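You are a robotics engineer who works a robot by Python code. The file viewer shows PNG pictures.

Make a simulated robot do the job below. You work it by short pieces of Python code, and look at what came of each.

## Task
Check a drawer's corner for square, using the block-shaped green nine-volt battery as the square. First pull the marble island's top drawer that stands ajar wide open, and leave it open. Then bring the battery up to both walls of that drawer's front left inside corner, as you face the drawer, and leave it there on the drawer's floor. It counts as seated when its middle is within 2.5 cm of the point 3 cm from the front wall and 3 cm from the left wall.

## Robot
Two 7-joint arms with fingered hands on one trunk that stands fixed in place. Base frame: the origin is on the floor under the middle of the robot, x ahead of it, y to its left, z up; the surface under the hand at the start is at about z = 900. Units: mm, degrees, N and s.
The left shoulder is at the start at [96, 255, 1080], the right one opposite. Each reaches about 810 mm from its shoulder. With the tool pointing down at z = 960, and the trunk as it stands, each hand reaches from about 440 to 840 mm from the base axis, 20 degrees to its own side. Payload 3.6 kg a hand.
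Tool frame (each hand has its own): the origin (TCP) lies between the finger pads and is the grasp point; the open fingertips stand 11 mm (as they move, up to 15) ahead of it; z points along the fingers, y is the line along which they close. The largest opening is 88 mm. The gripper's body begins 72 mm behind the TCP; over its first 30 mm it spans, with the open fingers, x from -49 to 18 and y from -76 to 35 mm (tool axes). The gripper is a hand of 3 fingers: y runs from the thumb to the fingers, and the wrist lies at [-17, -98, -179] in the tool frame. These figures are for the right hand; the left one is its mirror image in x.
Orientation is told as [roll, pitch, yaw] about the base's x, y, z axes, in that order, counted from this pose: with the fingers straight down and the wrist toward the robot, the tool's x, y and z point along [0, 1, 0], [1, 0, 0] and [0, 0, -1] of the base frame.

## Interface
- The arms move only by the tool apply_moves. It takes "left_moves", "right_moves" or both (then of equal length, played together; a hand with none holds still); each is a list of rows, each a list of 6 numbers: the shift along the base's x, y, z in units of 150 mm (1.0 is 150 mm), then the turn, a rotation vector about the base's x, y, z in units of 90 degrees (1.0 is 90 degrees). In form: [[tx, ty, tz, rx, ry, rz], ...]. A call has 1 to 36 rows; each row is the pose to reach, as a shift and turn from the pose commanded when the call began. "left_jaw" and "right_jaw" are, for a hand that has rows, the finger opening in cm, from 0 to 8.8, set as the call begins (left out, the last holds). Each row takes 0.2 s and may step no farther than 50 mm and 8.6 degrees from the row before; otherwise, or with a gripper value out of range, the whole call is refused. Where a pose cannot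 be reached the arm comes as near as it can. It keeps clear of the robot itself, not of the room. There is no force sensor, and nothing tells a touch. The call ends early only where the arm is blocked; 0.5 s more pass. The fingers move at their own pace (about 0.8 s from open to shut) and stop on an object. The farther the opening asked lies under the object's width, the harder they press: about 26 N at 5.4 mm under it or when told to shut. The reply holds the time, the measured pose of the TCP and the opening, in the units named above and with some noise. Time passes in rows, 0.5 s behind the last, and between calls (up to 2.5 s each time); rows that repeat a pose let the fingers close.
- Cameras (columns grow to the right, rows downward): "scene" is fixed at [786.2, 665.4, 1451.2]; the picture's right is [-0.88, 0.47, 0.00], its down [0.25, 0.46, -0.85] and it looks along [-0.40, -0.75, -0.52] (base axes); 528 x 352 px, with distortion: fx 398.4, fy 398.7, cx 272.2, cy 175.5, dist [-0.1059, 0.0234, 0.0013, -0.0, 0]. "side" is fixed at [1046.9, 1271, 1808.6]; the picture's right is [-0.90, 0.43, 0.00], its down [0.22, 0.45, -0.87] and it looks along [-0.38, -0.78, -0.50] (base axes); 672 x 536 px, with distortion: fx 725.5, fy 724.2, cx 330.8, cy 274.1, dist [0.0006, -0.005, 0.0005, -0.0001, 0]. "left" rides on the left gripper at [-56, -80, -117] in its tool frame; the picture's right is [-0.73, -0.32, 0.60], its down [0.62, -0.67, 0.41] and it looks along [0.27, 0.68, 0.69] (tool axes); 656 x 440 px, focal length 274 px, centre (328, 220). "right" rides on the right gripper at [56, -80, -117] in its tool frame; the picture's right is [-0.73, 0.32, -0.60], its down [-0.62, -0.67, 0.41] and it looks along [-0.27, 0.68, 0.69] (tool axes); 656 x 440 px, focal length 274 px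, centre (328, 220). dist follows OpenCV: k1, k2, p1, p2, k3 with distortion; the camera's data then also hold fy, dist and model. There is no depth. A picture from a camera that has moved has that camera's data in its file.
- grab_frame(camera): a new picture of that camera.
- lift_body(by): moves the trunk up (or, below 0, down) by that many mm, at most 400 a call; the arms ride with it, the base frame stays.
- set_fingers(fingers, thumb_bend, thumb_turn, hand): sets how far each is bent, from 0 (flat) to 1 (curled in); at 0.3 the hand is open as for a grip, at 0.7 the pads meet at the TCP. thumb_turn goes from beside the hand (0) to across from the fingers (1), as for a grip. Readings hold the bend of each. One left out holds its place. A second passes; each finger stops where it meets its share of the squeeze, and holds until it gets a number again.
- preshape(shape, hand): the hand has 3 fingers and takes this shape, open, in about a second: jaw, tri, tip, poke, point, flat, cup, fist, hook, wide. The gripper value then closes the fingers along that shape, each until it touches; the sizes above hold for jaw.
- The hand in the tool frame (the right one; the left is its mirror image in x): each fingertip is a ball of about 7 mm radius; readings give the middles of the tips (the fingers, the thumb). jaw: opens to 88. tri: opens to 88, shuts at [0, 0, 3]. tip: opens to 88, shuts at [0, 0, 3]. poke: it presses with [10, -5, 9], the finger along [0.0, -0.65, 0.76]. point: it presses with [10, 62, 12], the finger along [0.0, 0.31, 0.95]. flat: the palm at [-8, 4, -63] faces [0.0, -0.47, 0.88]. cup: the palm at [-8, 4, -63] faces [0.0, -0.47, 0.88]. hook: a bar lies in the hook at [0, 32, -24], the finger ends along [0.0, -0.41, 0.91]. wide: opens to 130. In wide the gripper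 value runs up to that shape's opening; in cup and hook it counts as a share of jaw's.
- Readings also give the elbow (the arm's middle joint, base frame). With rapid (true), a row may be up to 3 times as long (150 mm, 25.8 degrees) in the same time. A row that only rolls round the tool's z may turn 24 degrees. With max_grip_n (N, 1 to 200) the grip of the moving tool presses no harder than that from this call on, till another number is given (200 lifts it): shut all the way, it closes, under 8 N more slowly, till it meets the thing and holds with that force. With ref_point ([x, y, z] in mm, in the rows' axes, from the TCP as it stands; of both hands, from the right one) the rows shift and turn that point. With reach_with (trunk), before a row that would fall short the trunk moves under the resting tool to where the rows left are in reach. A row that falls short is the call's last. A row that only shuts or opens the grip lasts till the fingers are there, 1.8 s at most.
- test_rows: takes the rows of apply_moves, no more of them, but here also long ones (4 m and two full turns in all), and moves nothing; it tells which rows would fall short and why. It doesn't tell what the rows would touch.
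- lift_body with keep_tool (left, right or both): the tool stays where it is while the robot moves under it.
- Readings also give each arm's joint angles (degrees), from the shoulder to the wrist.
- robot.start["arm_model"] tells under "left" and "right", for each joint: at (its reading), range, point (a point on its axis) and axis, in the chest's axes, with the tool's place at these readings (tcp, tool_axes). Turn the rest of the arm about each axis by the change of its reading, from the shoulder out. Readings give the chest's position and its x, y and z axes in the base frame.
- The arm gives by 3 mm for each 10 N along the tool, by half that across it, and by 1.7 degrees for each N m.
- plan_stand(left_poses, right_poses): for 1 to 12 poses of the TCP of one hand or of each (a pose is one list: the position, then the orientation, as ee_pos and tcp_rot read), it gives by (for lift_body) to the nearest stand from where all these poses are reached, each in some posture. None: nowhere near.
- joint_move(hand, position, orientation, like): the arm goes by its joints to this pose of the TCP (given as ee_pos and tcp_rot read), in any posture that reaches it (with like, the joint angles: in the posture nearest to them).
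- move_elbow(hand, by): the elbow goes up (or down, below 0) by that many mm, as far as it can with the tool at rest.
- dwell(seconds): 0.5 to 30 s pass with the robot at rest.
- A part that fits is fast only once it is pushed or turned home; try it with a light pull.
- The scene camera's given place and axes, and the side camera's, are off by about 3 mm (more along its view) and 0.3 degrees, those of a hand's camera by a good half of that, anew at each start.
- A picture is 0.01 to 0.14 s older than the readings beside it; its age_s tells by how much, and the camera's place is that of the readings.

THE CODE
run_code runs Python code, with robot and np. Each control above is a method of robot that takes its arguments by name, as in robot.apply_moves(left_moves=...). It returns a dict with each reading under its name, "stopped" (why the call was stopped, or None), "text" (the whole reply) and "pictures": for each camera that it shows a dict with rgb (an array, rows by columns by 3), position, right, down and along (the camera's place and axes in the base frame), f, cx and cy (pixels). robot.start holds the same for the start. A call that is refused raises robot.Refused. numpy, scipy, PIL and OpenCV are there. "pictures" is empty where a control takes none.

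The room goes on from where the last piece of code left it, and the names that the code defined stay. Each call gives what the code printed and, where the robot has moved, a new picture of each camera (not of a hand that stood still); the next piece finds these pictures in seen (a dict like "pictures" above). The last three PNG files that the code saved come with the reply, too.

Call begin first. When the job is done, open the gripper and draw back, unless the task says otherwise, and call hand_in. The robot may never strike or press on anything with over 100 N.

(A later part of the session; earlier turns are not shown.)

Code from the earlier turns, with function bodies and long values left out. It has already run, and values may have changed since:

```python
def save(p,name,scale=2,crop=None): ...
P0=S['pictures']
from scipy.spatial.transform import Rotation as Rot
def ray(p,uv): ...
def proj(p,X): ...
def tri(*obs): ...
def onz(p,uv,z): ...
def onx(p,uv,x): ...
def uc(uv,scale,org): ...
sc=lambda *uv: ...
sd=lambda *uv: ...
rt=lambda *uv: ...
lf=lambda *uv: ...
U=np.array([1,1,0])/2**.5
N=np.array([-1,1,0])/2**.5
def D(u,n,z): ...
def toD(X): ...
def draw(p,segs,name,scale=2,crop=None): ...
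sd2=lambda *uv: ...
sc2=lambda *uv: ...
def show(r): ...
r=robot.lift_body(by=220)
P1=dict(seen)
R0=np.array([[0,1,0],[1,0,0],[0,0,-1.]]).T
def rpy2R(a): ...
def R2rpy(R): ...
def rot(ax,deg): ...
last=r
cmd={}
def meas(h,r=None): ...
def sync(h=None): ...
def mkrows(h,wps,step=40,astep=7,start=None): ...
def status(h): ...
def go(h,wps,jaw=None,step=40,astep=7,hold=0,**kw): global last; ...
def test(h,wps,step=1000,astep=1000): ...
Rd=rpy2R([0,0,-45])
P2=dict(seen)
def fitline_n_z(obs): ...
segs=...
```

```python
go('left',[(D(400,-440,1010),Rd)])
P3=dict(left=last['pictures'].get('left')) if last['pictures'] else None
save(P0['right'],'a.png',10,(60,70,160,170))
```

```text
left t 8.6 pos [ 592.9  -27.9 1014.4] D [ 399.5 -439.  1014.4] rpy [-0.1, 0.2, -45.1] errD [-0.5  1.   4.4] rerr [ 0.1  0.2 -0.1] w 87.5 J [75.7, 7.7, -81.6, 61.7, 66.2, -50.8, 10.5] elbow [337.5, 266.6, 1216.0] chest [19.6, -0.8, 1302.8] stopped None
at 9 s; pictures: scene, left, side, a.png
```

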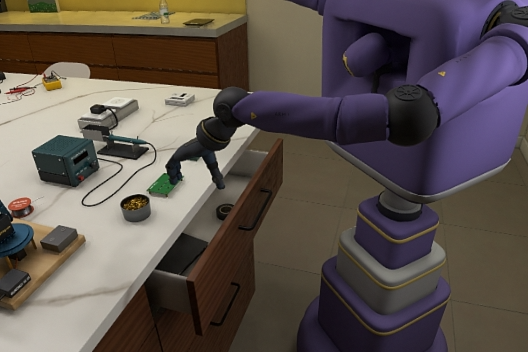

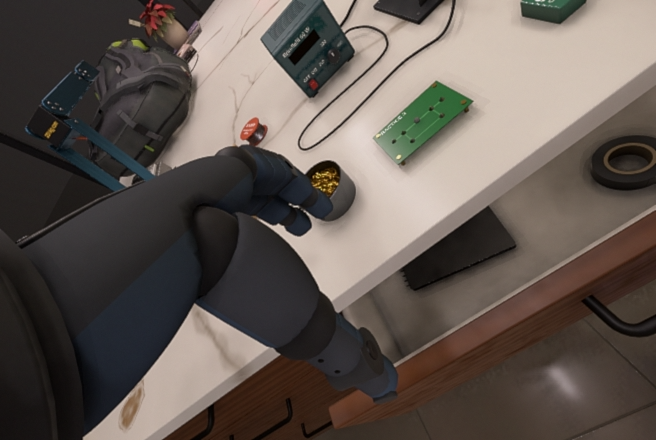

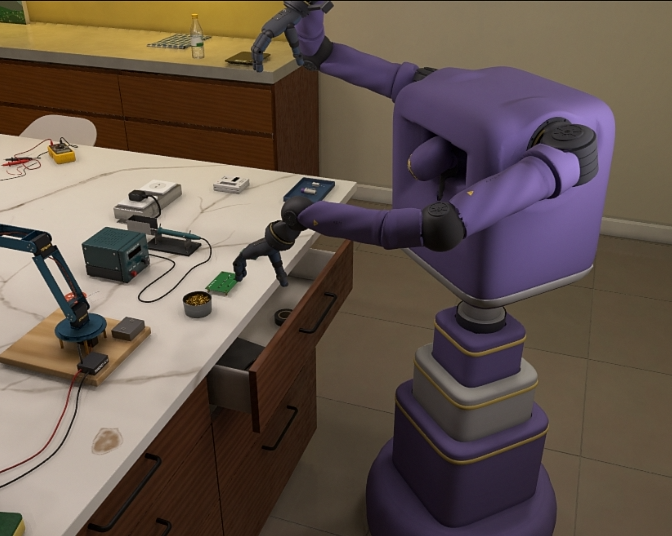

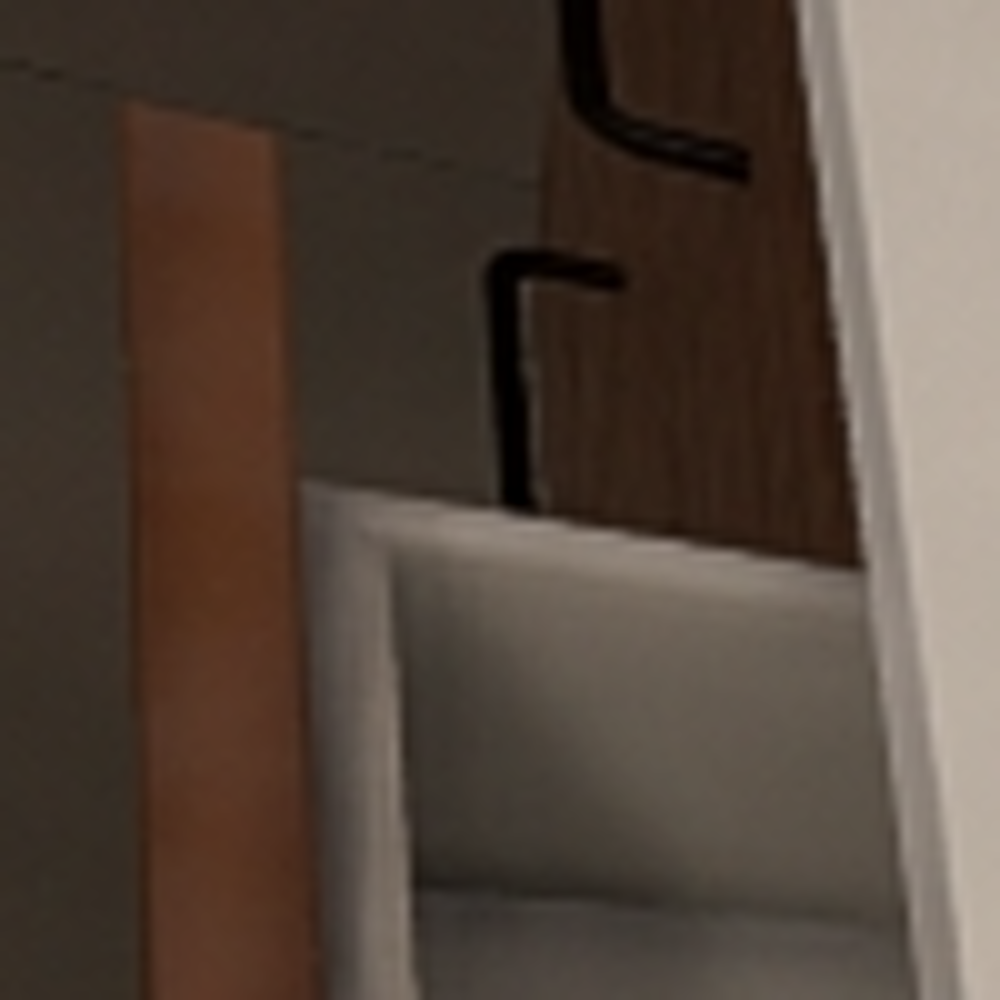

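```python
P3=dict(seen)
def fitline_u_z(obs):
    A=[];b=[]
    for p,uv in obs:
        o,v=ray(p,uv); o2=np.array([o@U,o[2]]); v2=np.array([v@U,v[2]]); v2/=np.linalg.norm(v2)
        m=np.array([-v2[1],v2[0]]);A.append(m);b.append(m@o2)
    A=np.array(A);b=np.array(b);x=np.linalg.lstsq(A,b,rcond=None)[0]
    return x.round(1),(A@x-b).round(1)
r10=lambda *uv:(P0['right'],uc(uv,10,(60,70)))
l4=lambda *uv:(P0['left'],uc(uv,4,(400,150)))
print('left wall top outer',fitline_u_z([r10(320,483),r10(850,568),l4(206,385),l4(232,225),sd(230,659),sd(345,682),sc(230,680),sc(340,703)]))
print('left wall floor line',fitline_u_z([r10(430,888),r10(890,915),l4(297,390),l4(320,230)]))
print('right wall floor line', fitline_u_z([sd(520,303),sd(610,319),sc(520,294),sc(600,308),(P2['left'],uc((760,27),3,(300,60))),(P2['left'],uc((980,95),3,(300,60)))]))
save(P3['left'],'a.png',4,(320,160,656,440))
```

```text
left wall top outer (array([497.7, 832. ]), array([ 1.8,  1.2, -0.8, -1.7,  1.5,  2.9, -2.9, -0.6]))
left wall floor line (array([488.9, 731. ]), array([ 1.7, -1.7,  0.2, -0.3]))
right wall floor line (array([-91.8, 725.6]), array([ 2.9,  2.9, -2.5, -3.5, -0.7,  1. ]))
at 9 s; pictures: a.png
```

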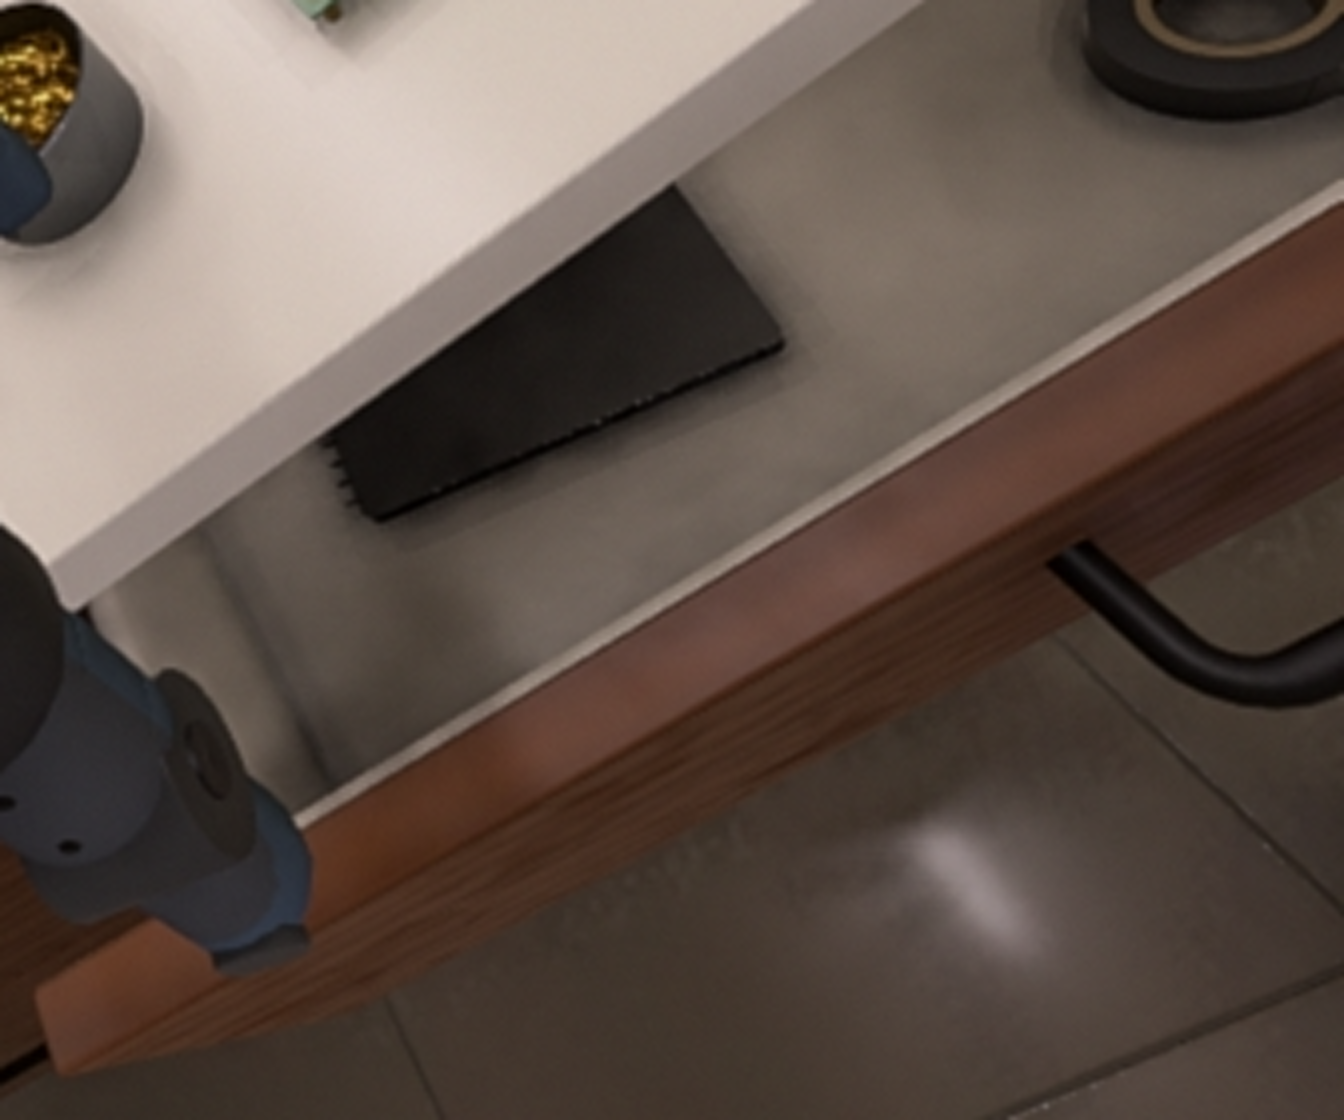

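```python
test('left',[(D(380,-405,920),Rd),(D(380,-405,851),Rd)]+[(D(380,n,851),Rd) for n in range(-385,-119,20)])
go('left',[(D(380,-405,960),Rd),(D(380,-405,900),Rd)],jaw=6.0,step=25,hold=2)
print(last['left_fingertips'])
```

```text
every row is in reach
left fingertips at the last pose, as now bent (base frame): [[384.0, 138.0, 850.0], [398.0, 152.0, 850.0], [319.0, 217.0, 852.0]]
left t 10.3 pos [552.9 -17.1 902.9] D [ 378.9 -403.1  902.9] rpy [0.2, 0.1, -45.1] errD [-1.1  1.9  2.9] rerr [ 0.2 -0.1 -0.1] w 60.7 J [65.8, 10.0, -88.1, 64.1, 56.5, -40.4, 17.2] elbow [314.6, 279.3, 1163.6] chest [19.4, -0.7, 1302.5] stopped None
[[-10.5, 36.6, 3.5], [9.7, 36.1, 3.9], [-0.9, -37.3, 3.6]]
at 10 s; pictures: scene, left, side
```

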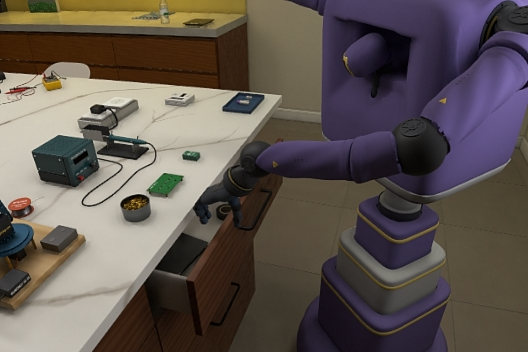

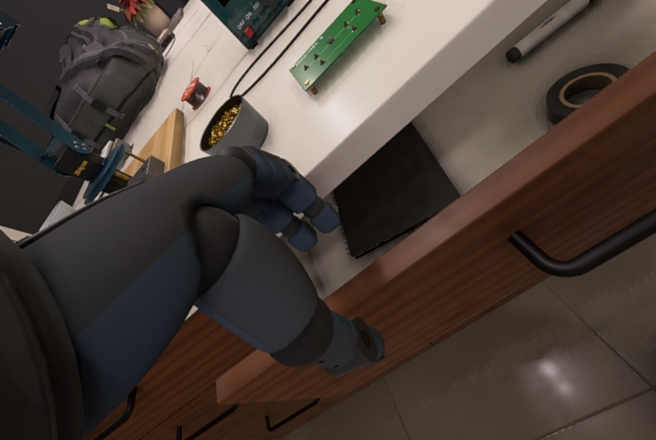

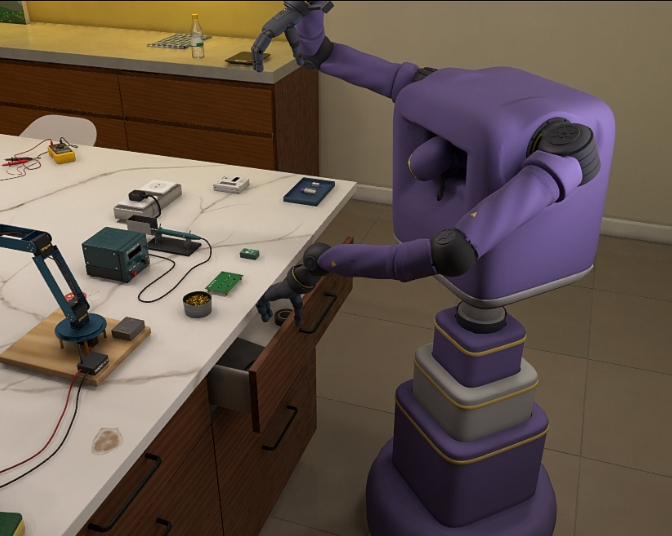

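```python
last=robot.dwell(seconds=0.5); status('left'); sync('left')
go('left',[(D(380,-405,851),Rd)],step=15,hold=1)
go('left',[(D(380,-405,851),Rd)],jaw=0,hold=3)
print(last['left_fingertips'],last['left_bend'])
```

```text
left t 10.8 pos [552.9 -16.8 903.1] D [ 379.1 -402.8  903.1] rpy [0.2, 0.1, -45.1] errD [-0.9  2.2  3.1] rerr [ 0.2 -0.1 -0.1] w 60.7 J [65.8, 10.0, -88.0, 64.1, 56.5, -40.4, 17.3] elbow [314.6, 279.3, 1163.6] chest [19.4, -0.7, 1302.5] stopped None
left t 12.0 pos [555.4 -18.  849.9] D [ 380.  -405.5  849.9] rpy [0.1, 0.1, -45.1] errD [-0.  -0.5 -1.1] rerr [ 0.1 -0.  -0.1] w 60.7 J [61.0, 4.8, -88.1, 51.3, 59.1, -33.5, 9.1] elbow [303.8, 253.0, 1139.4] chest [19.4, -0.8, 1302.4] stopped None
left t 15.8 pos [555.5 -17.5 849.5] D [ 380.4 -405.2  849.5] rpy [0.2, 0.1, -45.1] errD [ 0.4 -0.2 -1.5] rerr [ 0.2 -0.1 -0.1] w 16.0 J [60.9, 4.9, -88.1, 51.3, 59.0, -33.4, 9.2] elbow [301.9, 250.5, 1137.7] chest [19.5, -0.7, 1302.4] stopped None
[[-9.4, 18.5, 3.0], [9.5, 18.4, 2.9], [-0.4, -11.8, 2.1]] [0.61, 0.66, 1.0]
at 16 s; pictures: scene, left, side
```

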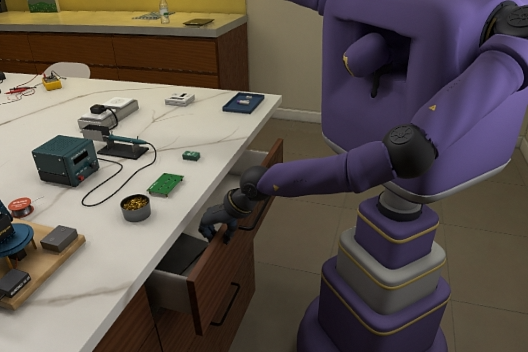

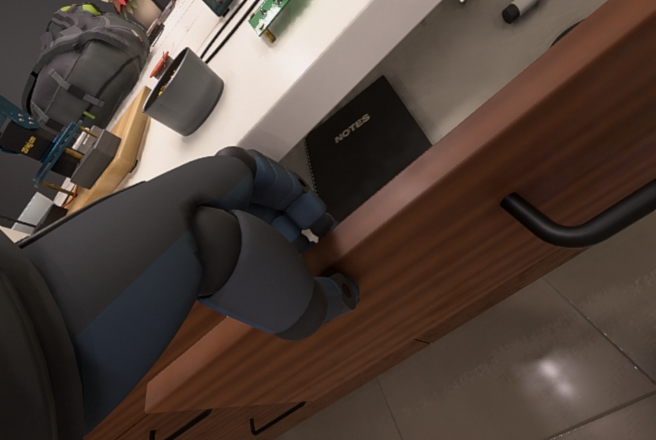

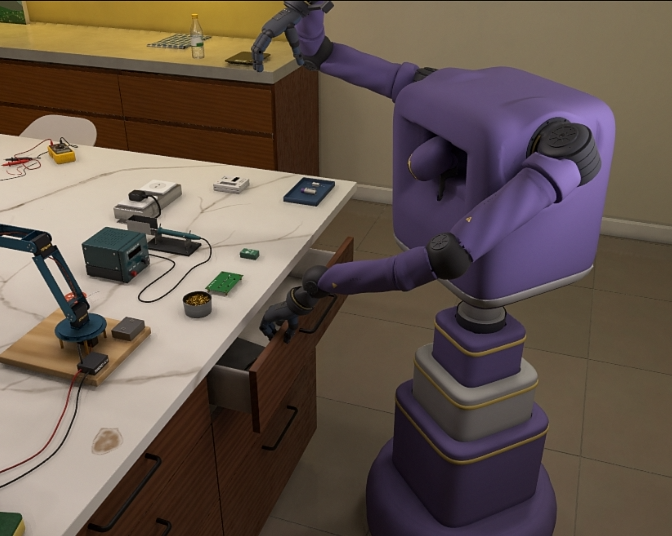

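```python
def pull(n_to,dn=20,step=5):
    while True:
        n=cmd['left'][0]@N
        if n>=n_to-0.1: break
        p=cmd['left'][0]+N*min(dn,n_to-n)
        r=go('left',[(p,Rd)],step=step)
        e=toD(meas('left')[0]-p)
        ft=r['left_fingertips']
        print('   tips',ft)
        if r['stopped'] or e[1]<-3.5 or r['left_width']>21 or r['left_width']<10 or ft[0][1]>24: print('HALT');break
pull(-305)
```

```text
left t 17.0 pos [541.3  -3.5 848.5] D [ 380.3 -385.2  848.5] rpy [-0.3, -0.1, -45.0] errD [ 0.3 -0.2 -2.5] rerr [-0.3  0.1 -0. ] w 15.9 J [60.0, 10.0, -88.2, 59.7, 54.4, -34.5, 14.5] elbow [301.1, 279.3, 1135.8] chest [22.2, -1.1, 1302.7] stopped None
   tips [[-9.4, 18.5, 3.0], [9.5, 18.4, 2.9], [0.1, -10.9, 2.3]]
left t 18.1 pos [526.7   8.5 848.4] D [ 378.4 -366.4  848.4] rpy [-0.4, 0.0, -45.0] errD [-1.6 -1.4 -2.6] rerr [-0.3  0.3 -0. ] w 15.9 J [59.8, 14.2, -89.4, 66.4, 51.0, -35.0, 19.2] elbow [297.2, 302.0, 1133.3] chest [22.1, -1.0, 1303.2] stopped None
   tips [[-9.4, 18.5, 3.0], [9.5, 18.4, 2.9], [0.1, -10.9, 2.3]]
left t 19.2 pos [512.6  24.  848.7] D [ 379.4 -345.5  848.7] rpy [-0.3, -0.1, -45.0] errD [-0.6 -0.5 -2.3] rerr [-0.3  0.1 -0. ] w 15.9 J [58.6, 18.1, -89.0, 72.4, 47.5, -36.2, 22.3] elbow [285.7, 321.7, 1131.7] chest [21.9, -0.9, 1303.2] stopped None
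   tips [[-9.4, 18.5, 3.0], [9.5, 18.4, 2.9], [0.1, -10.9, 2.3]]
left t 20.4 pos [499.   39.4 849.8] D [ 380.7 -325.   849.8] rpy [-0.3, -0.1, -45.0] errD [ 0.7  0.  -1.2] rerr [-0.3  0.1 -0. ] w 15.9 J [57.4, 21.8, -88.6, 77.8, 44.7, -37.1, 24.5] elbow [283.0, 342.1, 1131.7] chest [21.9, -0.9, 1303.2] stopped None
   tips [[-9.4, 18.5, 3.0], [9.5, 18.4, 2.9], [-0.7, -10.5, 1.3]]
left t 21.6 pos [483.4  52.5 850.1] D [ 378.9 -304.7  850.1] rpy [-0.3, -0.1, -45.0] errD [-1.1  0.3 -0.9] rerr [-0.3  0.1 -0. ] w 15.7 J [56.1, 25.5, -88.1, 82.9, 42.1, -38.1, 26.4] elbow [274.5, 360.4, 1129.2] chest [21.9, -0.7, 1303.2] stopped None
   tips [[-9.4, 18.5, 3.0], [9.5, 18.4, 2.9], [-0.7, -10.5, 1.3]]
at 22 s; pictures: scene, left, side
```

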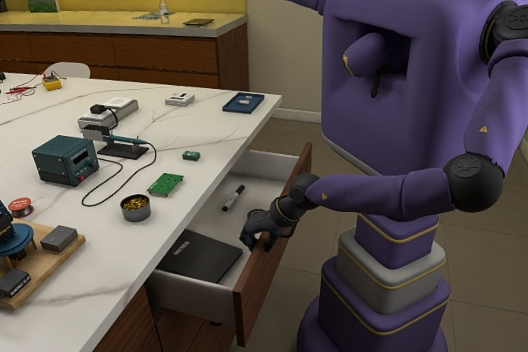

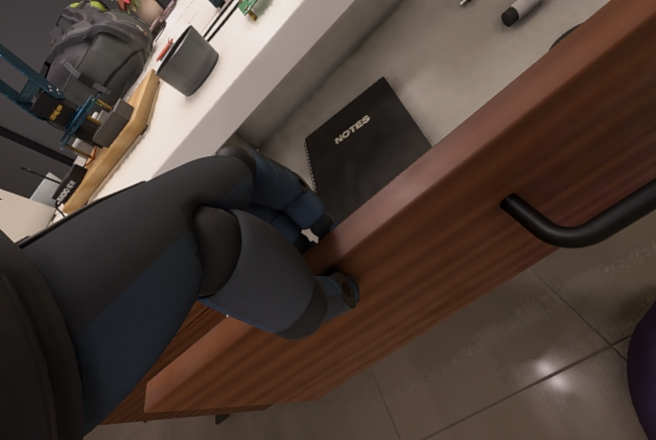

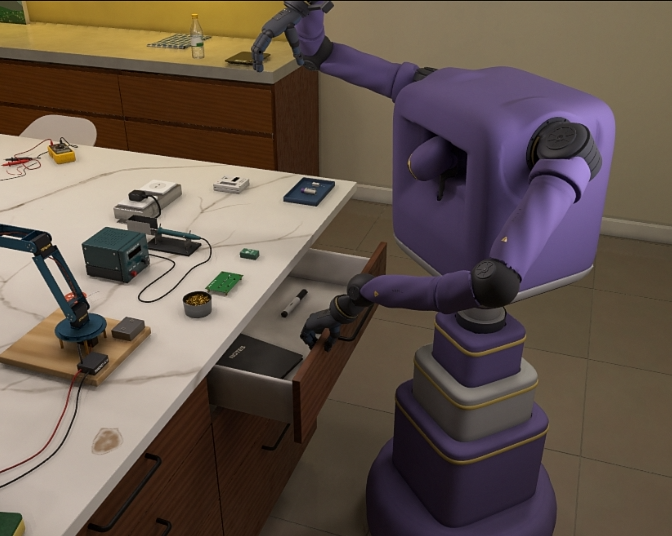

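```python
pull(-225,dn=8,step=4)
```

```text
left t 22.4 pos [478.9  58.9 848.9] D [ 380.3 -297.   848.9] rpy [-0.4, 0.0, -44.9] errD [ 0.3  0.  -2.1] rerr [-0.3  0.3  0.1] w 15.7 J [55.5, 26.7, -87.9, 84.6, 41.2, -38.2, 27.0] elbow [272.3, 369.3, 1128.4] chest [20.6, -1.4, 1302.5] stopped None
   tips [[-9.4, 18.5, 3.0], [9.5, 18.4, 2.9], [-0.7, -10.5, 1.3]]
left t 23.2 pos [472.9  63.3 848. ] D [ 379.2 -289.6  848. ] rpy [-0.4, 0.0, -44.9] errD [-0.8 -0.6 -3. ] rerr [-0.3  0.3  0.1] w 15.6 J [55.0, 28.2, -87.8, 86.6, 40.3, -38.5, 27.7] elbow [268.2, 378.2, 1127.8] chest [21.0, -1.7, 1302.5] stopped None
   tips [[-9.4, 18.5, 3.0], [9.5, 18.4, 2.9], [-0.7, -10.5, 1.3]]
left t 24.0 pos [467.1  69.4 849.3] D [ 379.4 -281.2  849.3] rpy [-0.4, -0.1, -45.1] errD [-0.6 -0.2 -1.7] rerr [-0.4  0.2 -0.1] w 15.6 J [54.6, 29.6, -87.7, 88.2, 39.7, -38.6, 28.0] elbow [263.6, 382.4, 1128.1] chest [20.8, -1.8, 1302.5] stopped None
   tips [[-9.4, 18.5, 3.0], [9.5, 18.4, 2.9], [-0.7, -10.5, 1.3]]
left t 24.8 pos [462.8  75.  849.5] D [ 380.3 -274.2  849.5] rpy [-0.3, -0.1, -45.1] errD [ 0.3 -1.2 -1.5] rerr [-0.3  0.1 -0.1] w 15.7 J [54.0, 30.8, -87.5, 89.9, 38.8, -38.9, 28.6] elbow [258.6, 388.4, 1125.5] chest [20.8, -1.6, 1302.5] stopped None
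   tips [[-9.4, 18.5, 3.0], [9.5, 18.4, 2.9], [-0.7, -10.5, 1.3]]
left t 25.5 pos [457.   80.8 850.3] D [ 380.3 -266.   850.3] rpy [-0.3, -0.1, -45.1] errD [ 0.3 -1.  -0.7] rerr [-0.3  0.1 -0.1] w 15.7 J [53.4, 32.2, -87.4, 91.5, 38.1, -39.1, 29.0] elbow [254.2, 397.0, 1126.8] chest [20.7, -1.5, 1302.5] stopped None
   tips [[-9.4, 18.5, 3.0], [9.5, 18.4, 2.9], [-0.7, -10.5, 1.3]]
left t 26.3 pos [451.   86.5 849.5] D [ 380.1 -257.7  849.5] rpy [-0.2, -0.1, -45.0] errD [ 0.1 -0.7 -1.5] rerr [-0.2  0.1 -0. ] w 15.7 J [53.8, 33.5, -88.6, 93.2, 37.1, -38.8, 30.7] elbow [251.6, 405.9, 1131.7] chest [20.9, -1.2, 1302.4] stopped None
   tips [[-9.4, 18.5, 3.0], [9.5, 18.4, 2.9], [-1.1, -11.0, 2.6]]
left t 27.1 pos [444.4  92.5 849. ] D [ 379.6 -248.8  849. ] rpy [-0.2, -0.1, -45.0] errD [-0.4  0.2 -2. ] rerr [-0.2  0.1 -0. ] w 15.7 J [53.3, 35.0, -88.5, 95.0, 36.4, -38.7, 31.1] elbow [249.9, 406.6, 1129.8] chest [20.7, -1.3, 1302.4] stopped None
   tips [[-9.4, 18.5, 3.0], [9.5, 18.4, 2.9], [-1.1, -11.0, 2.6]]
left t 27.8 pos [439.4  99.1 850.2] D [ 380.8 -240.6  850.2] rpy [-0.2, 0.0, -45.0] errD [ 0.8  0.4 -0.8] rerr [-0.1  0.1  0. ] w 15.7 J [52.7, 36.3, -88.3, 96.5, 35.6, -38.9, 31.5] elbow [245.0, 415.9, 1130.6] chest [20.5, -1.2, 1302.4] stopped None
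   tips [[-9.4, 18.5, 3.0], [9.5, 18.4, 2.9], [-1.1, -11.0, 2.6]]
left t 28.6 pos [433.2 104.3 850.7] D [ 380.1 -232.6  850.7] rpy [-0.4, -0.1, -45.2] errD [ 0.1  0.4 -0.3] rerr [-0.4  0.2 -0.2] w 16.0 J [52.1, 37.7, -88.2, 97.9, 35.0, -38.8, 31.7] elbow [238.5, 423.3, 1131.1] chest [20.6, -1.4, 1302.4] stopped None
   tips [[-9.4, 18.5, 3.0], [9.5, 18.4, 2.9], [-1.1, -11.0, 2.6]]
left t 29.4 pos [427.7 109.1 849.9] D [ 379.6 -225.3  849.9] rpy [-0.2, -0.1, -45.1] errD [-0.4 -0.3 -1.1] rerr [-0.2  0.1 -0.1] w 16.0 J [51.6, 38.8, -88.1, 99.1, 34.3, -38.7, 32.0] elbow [233.0, 425.4, 1132.8] chest [20.3, -1.4, 1302.4] stopped None
   tips [[-9.4, 18.5, 3.0], [9.5, 18.4, 2.9], [-1.1, -11.0, 2.6]]
at 29 s; pictures: scene, left, side
```

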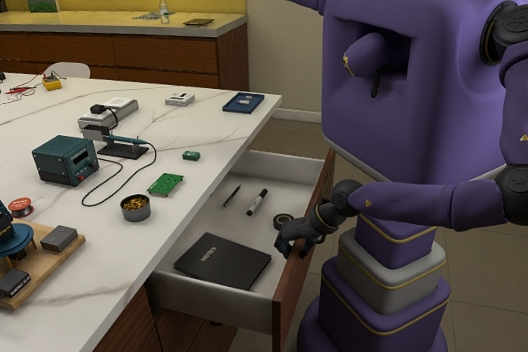

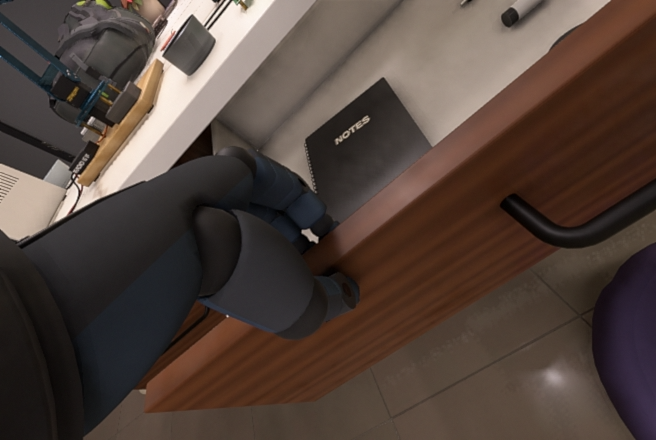

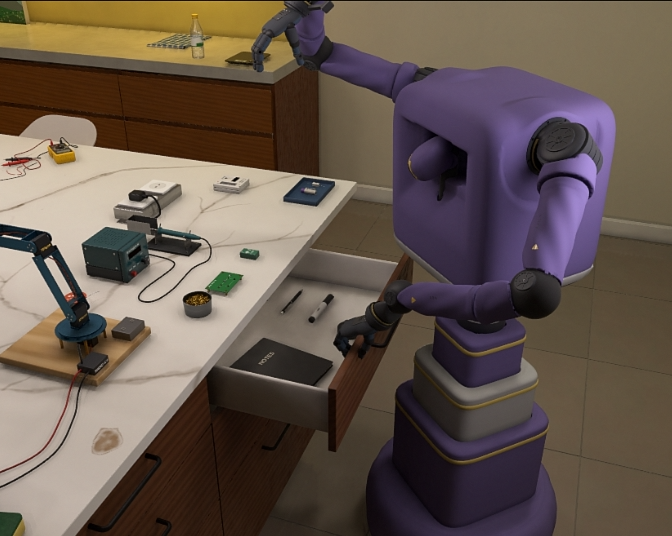

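```python
pull(-171,dn=6,step=3)
```

```text
left t 30.0 pos [424.2 113.8 849.3] D [ 380.4 -219.5  849.3] rpy [-0.3, -0.2, -45.0] errD [ 0.4 -0.5 -1.7] rerr [-0.4  0.1 -0. ] w 16.0 J [51.1, 39.9, -87.9, 100.3, 33.8, -38.7, 32.3] elbow [230.2, 436.3, 1134.5] chest [20.3, -1.3, 1302.4] stopped None
   tips [[-9.4, 18.5, 3.0], [9.5, 18.4, 2.9], [-1.1, -11.0, 2.6]]
left t 30.7 pos [420.1 117.2 849.4] D [ 379.9 -214.2  849.4] rpy [-0.4, -0.2, -45.0] errD [-0.1 -1.2 -1.6] rerr [-0.4  0.1 -0. ] w 16.0 J [50.7, 40.7, -87.9, 101.1, 33.4, -38.7, 32.4] elbow [229.4, 435.6, 1132.4] chest [20.3, -1.4, 1302.4] stopped None
   tips [[-9.4, 18.5, 3.0], [9.5, 18.4, 2.9], [-1.1, -11.0, 2.6]]
left t 31.4 pos [415.  123.2 850.1] D [ 380.6 -206.3  850.1] rpy [-0.2, -0.1, -45.0] errD [ 0.6  0.7 -0.9] rerr [-0.2  0.1 -0. ] w 16.0 J [50.2, 41.8, -87.8, 102.2, 32.8, -38.6, 32.7] elbow [226.2, 440.0, 1134.8] chest [20.2, -1.3, 1302.4] stopped None
   tips [[-9.4, 18.5, 3.0], [9.5, 18.4, 2.9], [-1.1, -11.0, 2.6]]
left t 32.1 pos [410.4 126.7 850.1] D [ 379.8 -200.6  850.1] rpy [-0.2, -0.1, -45.0] errD [-0.2  0.4 -0.9] rerr [-0.2  0.1 -0. ] w 16.0 J [49.7, 42.8, -87.7, 103.3, 32.3, -38.6, 32.9] elbow [220.2, 447.1, 1135.4] chest [20.1, -1.2, 1302.4] stopped None
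   tips [[-9.4, 18.5, 3.0], [9.5, 18.4, 2.9], [-1.1, -11.0, 2.6]]
left t 32.9 pos [406.3 131.2 848.2] D [ 380.1 -194.5  848.2] rpy [-0.3, 0.0, -44.9] errD [ 0.1  0.5 -2.8] rerr [-0.2  0.2  0.1] w 16.0 J [49.3, 43.7, -87.6, 104.2, 31.9, -38.6, 33.0] elbow [217.8, 448.5, 1134.8] chest [20.5, -1.2, 1302.4] stopped None
   tips [[-9.4, 18.5, 3.0], [9.5, 18.4, 2.9], [-1.1, -11.0, 2.6]]
left t 33.6 pos [400.8 135.2 849.1] D [ 379.  -187.8  849.1] rpy [-0.3, 0.0, -44.9] errD [-1.   1.2 -1.9] rerr [-0.2  0.2  0.1] w 16.0 J [48.8, 44.8, -87.5, 105.2, 31.4, -38.4, 33.2] elbow [211.9, 453.4, 1139.6] chest [20.2, -1.2, 1302.4] stopped None
   tips [[-9.4, 18.5, 3.0], [9.5, 18.4, 2.9], [-1.1, -11.0, 2.6]]
left t 34.3 pos [397.7 138.9 849.1] D [ 379.4 -183.   849.1] rpy [-0.3, 0.0, -45.0] errD [-0.6  0.  -1.9] rerr [-0.2  0.2  0. ] w 16.0 J [48.3, 45.6, -87.4, 106.2, 30.9, -38.5, 33.4] elbow [209.2, 455.9, 1137.1] chest [20.5, -1.0, 1302.3] stopped None
   tips [[-9.4, 18.5, 3.0], [9.5, 18.4, 2.9], [-1.1, -11.0, 2.6]]
left t 35.0 pos [394.9 143.2 849.4] D [ 380.5 -178.   849.4] rpy [-0.3, -0.1, -45.0] errD [ 0.5 -1.  -1.6] rerr [-0.3  0.1 -0. ] w 16.0 J [47.8, 46.5, -87.3, 106.9, 30.4, -38.1, 33.5] elbow [204.7, 459.8, 1137.7] chest [20.3, -1.2, 1302.4] stopped None
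   tips [[-9.4, 18.5, 3.0], [9.5, 18.4, 2.9], [-1.1, -11.0, 2.6]]
left t 35.8 pos [388.  147.4 848.8] D [ 378.6 -170.1  848.8] rpy [-0.4, 0.0, -45.2] errD [-1.4  0.9 -2.2] rerr [-0.3  0.3 -0.2] w 16.0 J [47.4, 47.6, -87.2, 107.8, 30.0, -37.9, 33.6] elbow [202.2, 463.8, 1142.6] chest [20.4, -1.2, 1302.4] stopped None
   tips [[-9.4, 18.5, 3.0], [9.5, 18.4, 2.9], [-1.1, -11.0, 2.6]]
at 36 s; pictures: scene, left, side
```

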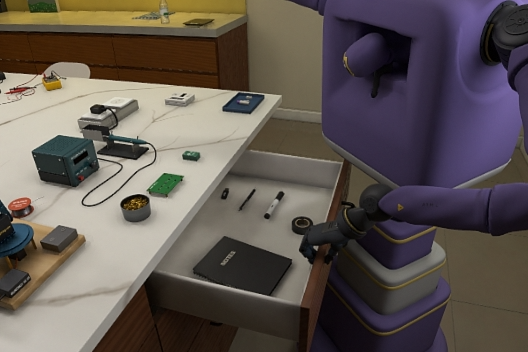

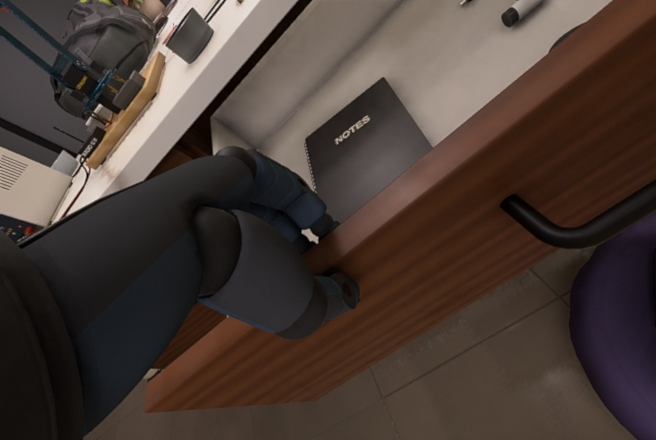

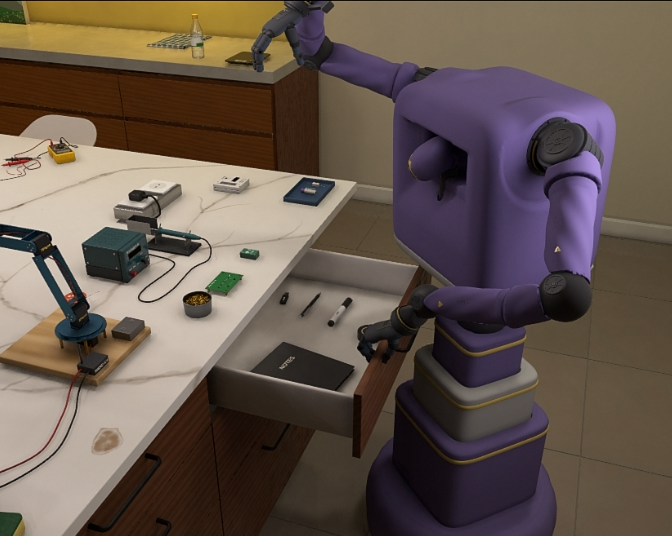

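```python
P4=dict(seen)
print('back floor line',[toD(onz(P4['left'],uv,729)) for uv in [(263,148),(330,75),(398,7)]])
print('back top',[toD(onz(P4['left'],uv,832)) for uv in [(211,118),(310,3)]])
print('lower handle',toD(tri(sd(450,995),sc(478,897))[0]), toD(onz(*sd(190,705),832)))
save(P1['side'],'a.png',4,(380,280,580,480))
save(P1['scene'],'b.png',5,(300,170,470,350))
```

```text
back floor line [array([ 472.8, -593.1,  729. ]), array([ 287.2, -607. ,  729. ]), array([ 134.4, -602.8,  729. ])]
back top [array([ 491.2, -601.5,  832. ]), array([ 246.9, -607.8,  832. ])]
lower handle [ 306.5 -475.7  424.3] [ 539.7 -511.2  832. ]
at 36 s; pictures: a.png, b.png
```

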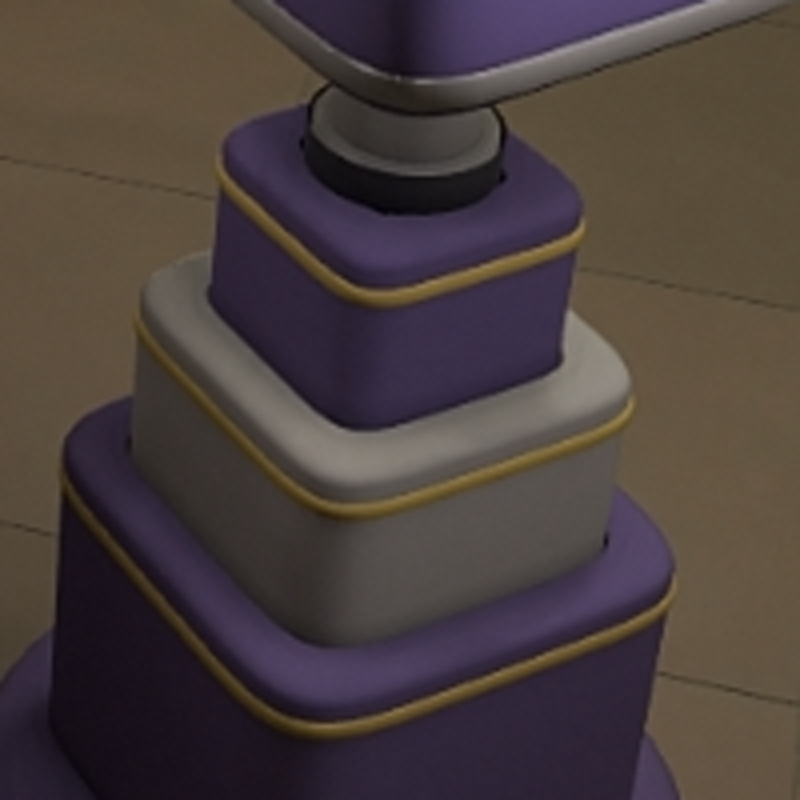

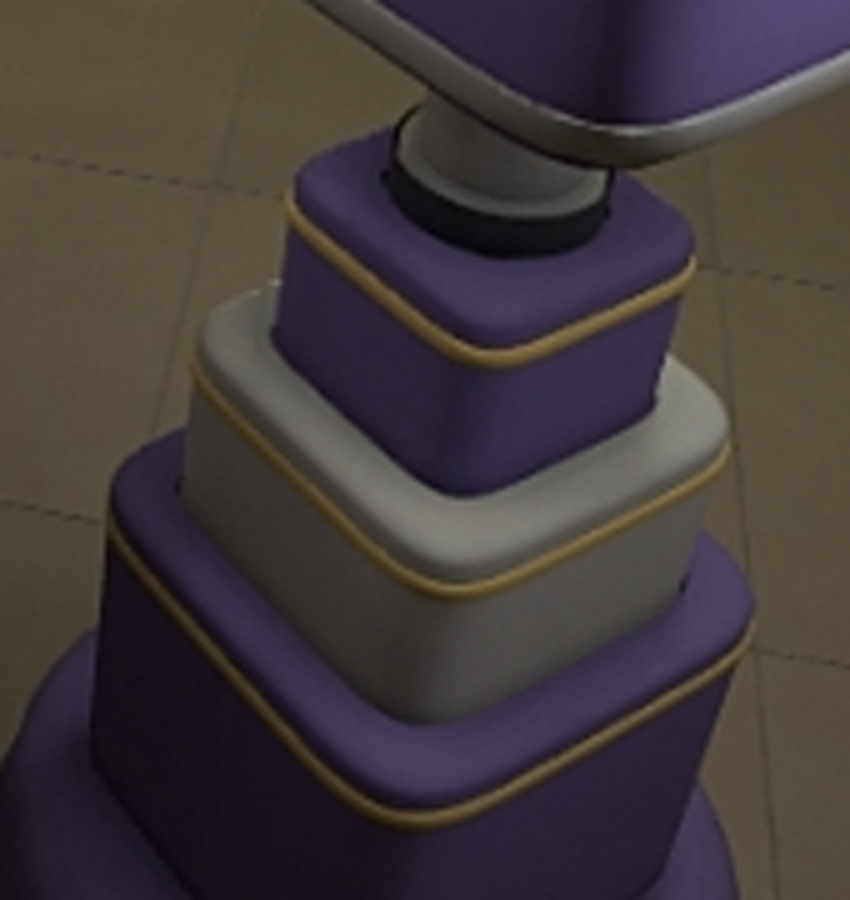

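```python
s4=lambda *uv:(P1['side'],uc(uv,4,(380,280)))
c5=lambda *uv:(P1['scene'],uc(uv,5,(300,170)))
for nm,a,b in [('top FL',(375,297),(487,358)),('grey FL',(345,510),(445,592)),('low FL',(320,729),(410,820)),('top FR',(219,165),(288,200)),('top BL',(584,228),(695,260)),('grey FR',(137,320),(196,365))]:
    X,e=tri(s4(*a),c5(*b));print(nm,X,toD(X),e)
# silhouettes
for z in (700,720,740,760): print(z,onz(*s4(219,165),z),onz(*c5(288,200),z),onz(*s4(584,228),z),onz(*s4(375,297),z))
```

```text
top FL [ 73.8  81.3 718.2] [109.7   5.3 718.2] [1.1, 1.1]
grey FL [109.6 119.2 585.3] [161.8   6.8 585.3] [2.3, 2.3]
low FL [143.2 160.9 446.1] [215.   12.5 446.1] [2.5, 2.5]
top FR [ 74.5 -97.3 712.9] [ -16.1 -121.5  712.9] [0.3, 0.3]
top BL [-89.5  83.8 725.9] [ -4.  122.5 725.9] [0.9, 0.9]
grey FR [ 128.9 -102.6  595.9] [  18.6 -163.7  595.9] [0.4, 0.4]
700 [  62.6 -113.8  700. ] [  62.5 -110.3  700. ] [-115.5   56.4  700. ] [ 56.1  60.3 700. ]
720 [ 80.4 -88.8 720. ] [ 81.8 -89.7 720. ] [-94.5  78.3 720. ] [ 73.9  82.1 720. ]
740 [ 98.1 -63.9 740. ] [101. -69. 740.] [-73.6 100.2 740. ] [ 91.8 104.  740. ]
760 [115.9 -38.9 760. ] [120.3 -48.4 760. ] [-52.6 122.1 760. ] [109.7 125.8 760. ]
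at 36 s; pictures: none, as the robot has not moved
```

```python
pull(-143,dn=4,step=2)
```

```text
left t 36.6 pos [385.4 150.5 849.7] D [ 378.9 -166.1  849.7] rpy [-0.3, 0.0, -45.0] errD [-1.1  0.9 -1.3] rerr [-0.2  0.2  0. ] w 16.0 J [47.1, 48.2, -87.1, 108.4, 29.6, -37.8, 33.8] elbow [199.7, 467.4, 1138.2] chest [20.4, -1.2, 1302.4] stopped None
   tips [[-9.4, 18.5, 3.0], [9.5, 18.4, 2.9], [-1.1, -11.0, 2.6]]
left t 37.4 pos [384.4 154.2 850.2] D [ 380.8 -162.8  850.2] rpy [-0.4, 0.0, -45.2] errD [ 0.8  0.2 -0.8] rerr [-0.3  0.3 -0.2] w 16.0 J [46.8, 48.8, -87.1, 108.8, 29.5, -37.6, 33.8] elbow [197.0, 471.1, 1141.8] chest [20.2, -1.2, 1302.4] stopped None
   tips [[-9.4, 18.5, 3.0], [9.5, 18.4, 2.9], [-1.1, -11.0, 2.6]]
left t 38.1 pos [382.2 157.2 849.4] D [ 381.4 -159.1  849.4] rpy [-0.4, -0.2, -45.0] errD [ 1.4 -0.1 -1.6] rerr [-0.4  0.1 -0. ] w 16.0 J [46.4, 49.4, -87.0, 109.5, 28.9, -37.6, 34.0] elbow [194.6, 474.1, 1140.6] chest [20.4, -1.0, 1302.4] stopped None
   tips [[-9.4, 18.5, 3.0], [9.5, 18.4, 2.9], [-1.1, -11.0, 2.6]]
left t 38.8 pos [379.7 157.3 849.3] D [ 379.7 -157.3  849.3] rpy [-0.4, -0.2, -45.1] errD [-0.3 -2.3 -1.7] rerr [-0.4  0.1 -0.1] w 16.0 J [46.1, 50.0, -87.0, 109.8, 28.8, -37.2, 34.0] elbow [190.7, 476.6, 1142.6] chest [20.1, -1.2, 1302.4] stopped None
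   tips [[-9.4, 18.5, 3.0], [9.5, 18.4, 2.9], [-1.1, -11.0, 2.6]]
left t 39.5 pos [375.8 160.4 849.5] D [ 379.2 -152.3  849.5] rpy [-0.4, -0.1, -45.1] errD [-0.8 -1.3 -1.5] rerr [-0.4  0.2 -0.1] w 16.0 J [45.8, 50.7, -86.9, 110.3, 28.5, -37.0, 34.0] elbow [189.1, 478.2, 1142.5] chest [19.9, 0.6, 1302.0] stopped None
   tips [[-9.4, 18.5, 3.0], [9.5, 18.4, 2.9], [-1.1, -11.0, 2.6]]
left t 40.2 pos [372.8 164.8 849.2] D [ 380.1 -147.1  849.2] rpy [-0.4, -0.1, -45.0] errD [ 0.1 -0.1 -1.8] rerr [-0.4  0.2 -0. ] w 16.0 J [45.3, 51.4, -86.8, 111.1, 28.1, -37.0, 34.2] elbow [186.8, 482.3, 1145.5] chest [20.2, 0.9, 1302.0] stopped None
   tips [[-9.4, 18.5, 3.0], [9.5, 18.4, 2.9], [-1.1, -11.0, 2.6]]
left t 41.0 pos [372.8 166.  849.7] D [ 381.  -146.2  849.7] rpy [-0.4, -0.1, -45.1] errD [ 1.  -3.2 -1.3] rerr [-0.4  0.2 -0.1] w 16.0 J [45.1, 51.8, -86.7, 111.3, 27.8, -36.6, 34.2] elbow [185.2, 482.7, 1144.6] chest [21.3, -1.8, 1302.9] stopped None
   tips [[-9.4, 18.5, 3.0], [9.5, 18.4, 2.9], [-1.1, -11.0, 2.6]]
at 41 s; pictures: scene, left, side
```

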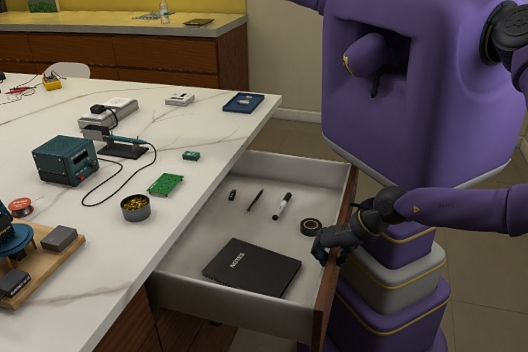

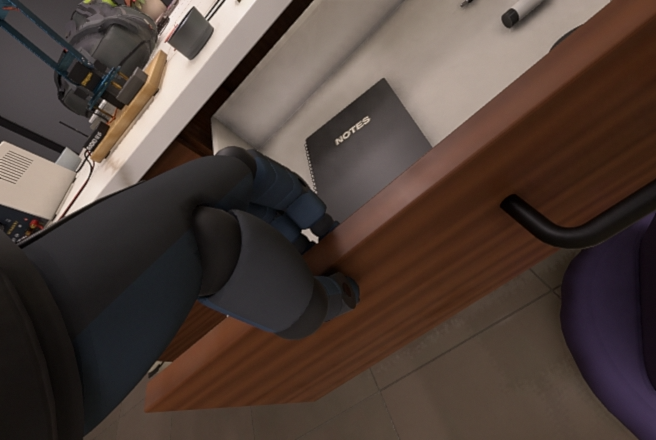

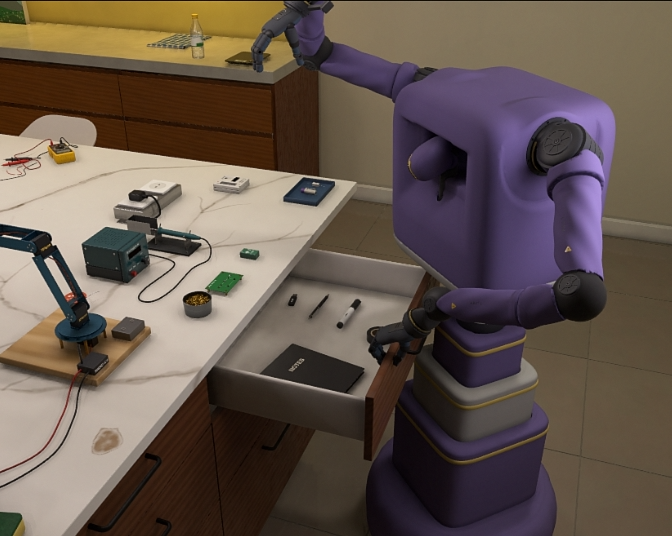

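```python
for i in range(2):
    last=robot.dwell(seconds=0.5); status('left')
go('left',[(cmd['left'][0]+3*N,Rd)],step=1.5)
for i in range(2):
    last=robot.dwell(seconds=0.5); status('left')
print(last['left_fingertips'])
```

```text
left t 41.5 pos [372.8 166.  849.7] D [ 381.  -146.2  849.7] rpy [-0.4, -0.1, -45.1] errD [ 1.  -3.2 -1.3] rerr [-0.4  0.2 -0.1] w 16.0 J [45.1, 51.8, -86.7, 111.3, 27.8, -36.6, 34.2] elbow [185.2, 482.7, 1144.6] chest [21.3, -1.7, 1302.9] stopped None
left t 42.0 pos [372.8 166.  849.7] D [ 381.  -146.2  849.7] rpy [-0.4, -0.1, -45.1] errD [ 1.  -3.2 -1.3] rerr [-0.4  0.2 -0.1] w 16.0 J [45.1, 51.8, -86.7, 111.3, 27.8, -36.6, 34.2] elbow [185.2, 482.7, 1144.6] chest [21.3, -1.7, 1302.9] stopped None
left t 42.5 pos [372.4 166.4 849.8] D [ 381.  -145.7  849.8] rpy [-0.3, -0.3, -45.2] errD [ 1.  -5.7 -1.2] rerr [-0.4  0.  -0.2] w 16.1 J [44.8, 52.1, -86.6, 111.6, 27.4, -36.5, 34.4] elbow [179.6, 484.1, 1144.2] chest [21.8, -1.5, 1302.0] stopped None
left t 43.0 pos [372.3 166.4 849.8] D [ 380.9 -145.6  849.8] rpy [-0.3, -0.3, -45.2] errD [ 0.9 -5.6 -1.2] rerr [-0.4  0.  -0.2] w 16.1 J [44.7, 52.1, -86.6, 111.6, 27.3, -36.5, 34.5] elbow [179.6, 484.1, 1144.2] chest [21.8, -1.4, 1302.0] stopped None
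left t 43.5 pos [371.9 165.9 849.6] D [ 380.3 -145.7  849.6] rpy [-0.3, -0.4, -45.0] errD [ 0.3 -5.7 -1.4] rerr [-0.5 -0.1 -0. ] w 16.0 J [44.7, 52.1, -86.6, 111.6, 27.3, -36.5, 34.5] elbow [179.6, 484.1, 1144.2] chest [21.7, -1.4, 1302.1] stopped None
[[-9.4, 18.5, 3.0], [9.9, 18.5, 3.2], [-0.5, -9.4, 1.9]]
at 43 s; pictures: scene, side
```

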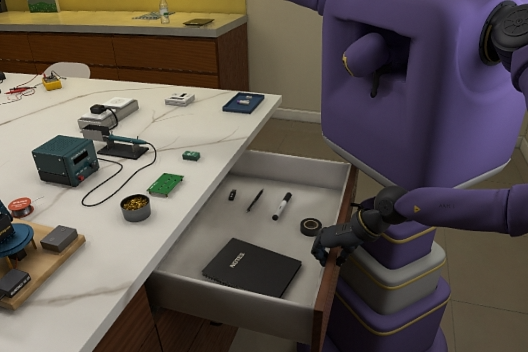

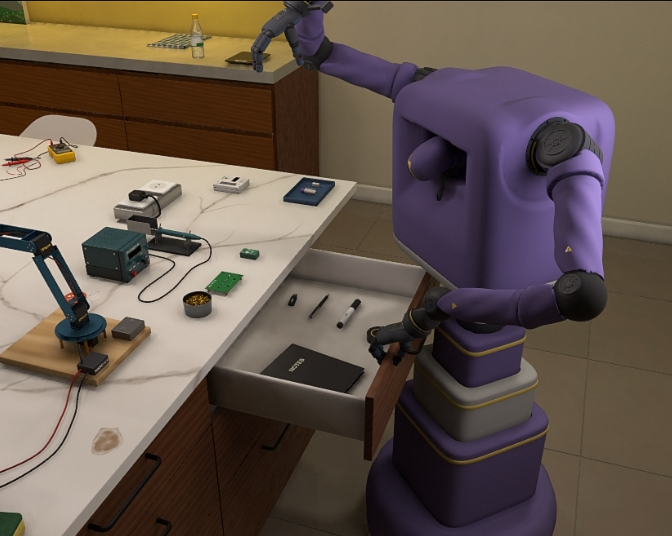

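```python
go('left',[(D(380,-147,851),Rd)],step=3)
go('left',[(D(380,-147,851),Rd)],jaw=6.5,hold=3)
go('left',[(D(380,-150,900),Rd),(D(390,-200,980),Rd)],step=20,hold=1)
```

```text
left t 44.9 pos [371.1 164.6 848.6] D [ 378.8 -146.   848.6] rpy [-0.3, 0.1, -45.0] errD [-1.2  1.  -2.4] rerr [-0.1  0.3  0. ] w 14.9 J [45.3, 51.3, -86.7, 111.0, 28.3, -37.2, 34.0] elbow [186.3, 478.1, 1147.5] chest [19.6, -0.4, 1302.4] stopped None
left t 47.2 pos [372.9 164.9 849.4] D [ 380.3 -147.1  849.4] rpy [-0.3, -0.1, -45.0] errD [ 0.3 -0.1 -1.6] rerr [-0.3  0.1 -0. ] w 63.5 J [45.3, 51.3, -86.7, 110.8, 28.3, -36.9, 34.0] elbow [186.3, 478.1, 1147.5] chest [19.6, -0.7, 1302.4] stopped None
left t 49.3 pos [418.2 132.  978.9] D [ 389.1 -202.4  978.9] rpy [-0.4, 0.0, -44.9] errD [-0.9 -2.4 -1.1] rerr [-0.3  0.3  0.1] w 63.5 J [62.3, 49.6, -82.6, 119.1, 47.6, -52.3, 30.9] elbow [231.2, 471.9, 1194.5] chest [19.9, -0.8, 1302.2] stopped None
at 49 s; pictures: scene, left, side
```

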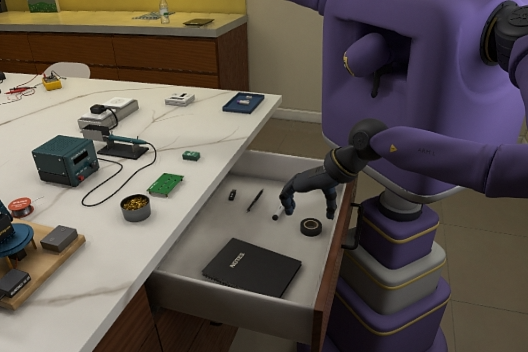

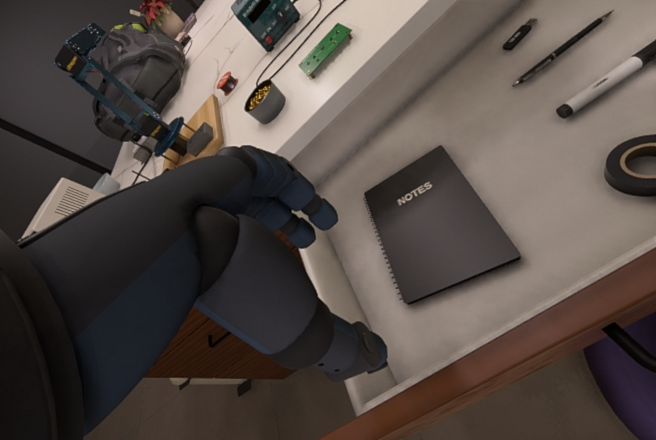

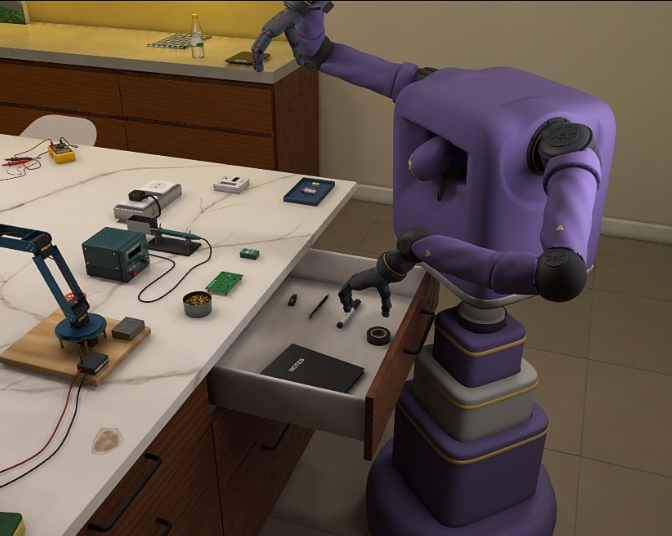

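```python
P5=dict(seen)
CAML=np.array([-56,-80,-117.])
R=rpy2R([0,0,-115]); p=D(400,-132,1060)-R@CAML
print(toD(p),toD(p+R@[17,-98,-179]))
t=test('left',[(p,R)])
if 'every row' in t['text']: go('left',[(p,R)],hold=2)
```

```text
[ 344. -212.  943.] [ 441.9 -194.4 1122. ]
every row is in reach
left fingertips at the last pose, as now bent (base frame): [[368.0, 62.0, 939.0], [386.0, 53.0, 939.0], [410.0, 130.0, 940.0]]
left t 51.8 pos [392.8  92.8 943. ] D [ 343.4 -212.1  943. ] rpy [-0.5, -0.4, -115.0] errD [-0.6 -0.1  0. ] rerr [-0.2  0.6 -0. ] w 63.5 J [68.0, 34.0, -88.9, 92.5, 103.9, -60.1, -67.3] elbow [290.5, 406.8, 1191.1] chest [19.8, -1.0, 1303.3] stopped None
at 52 s; pictures: scene, left, side
```

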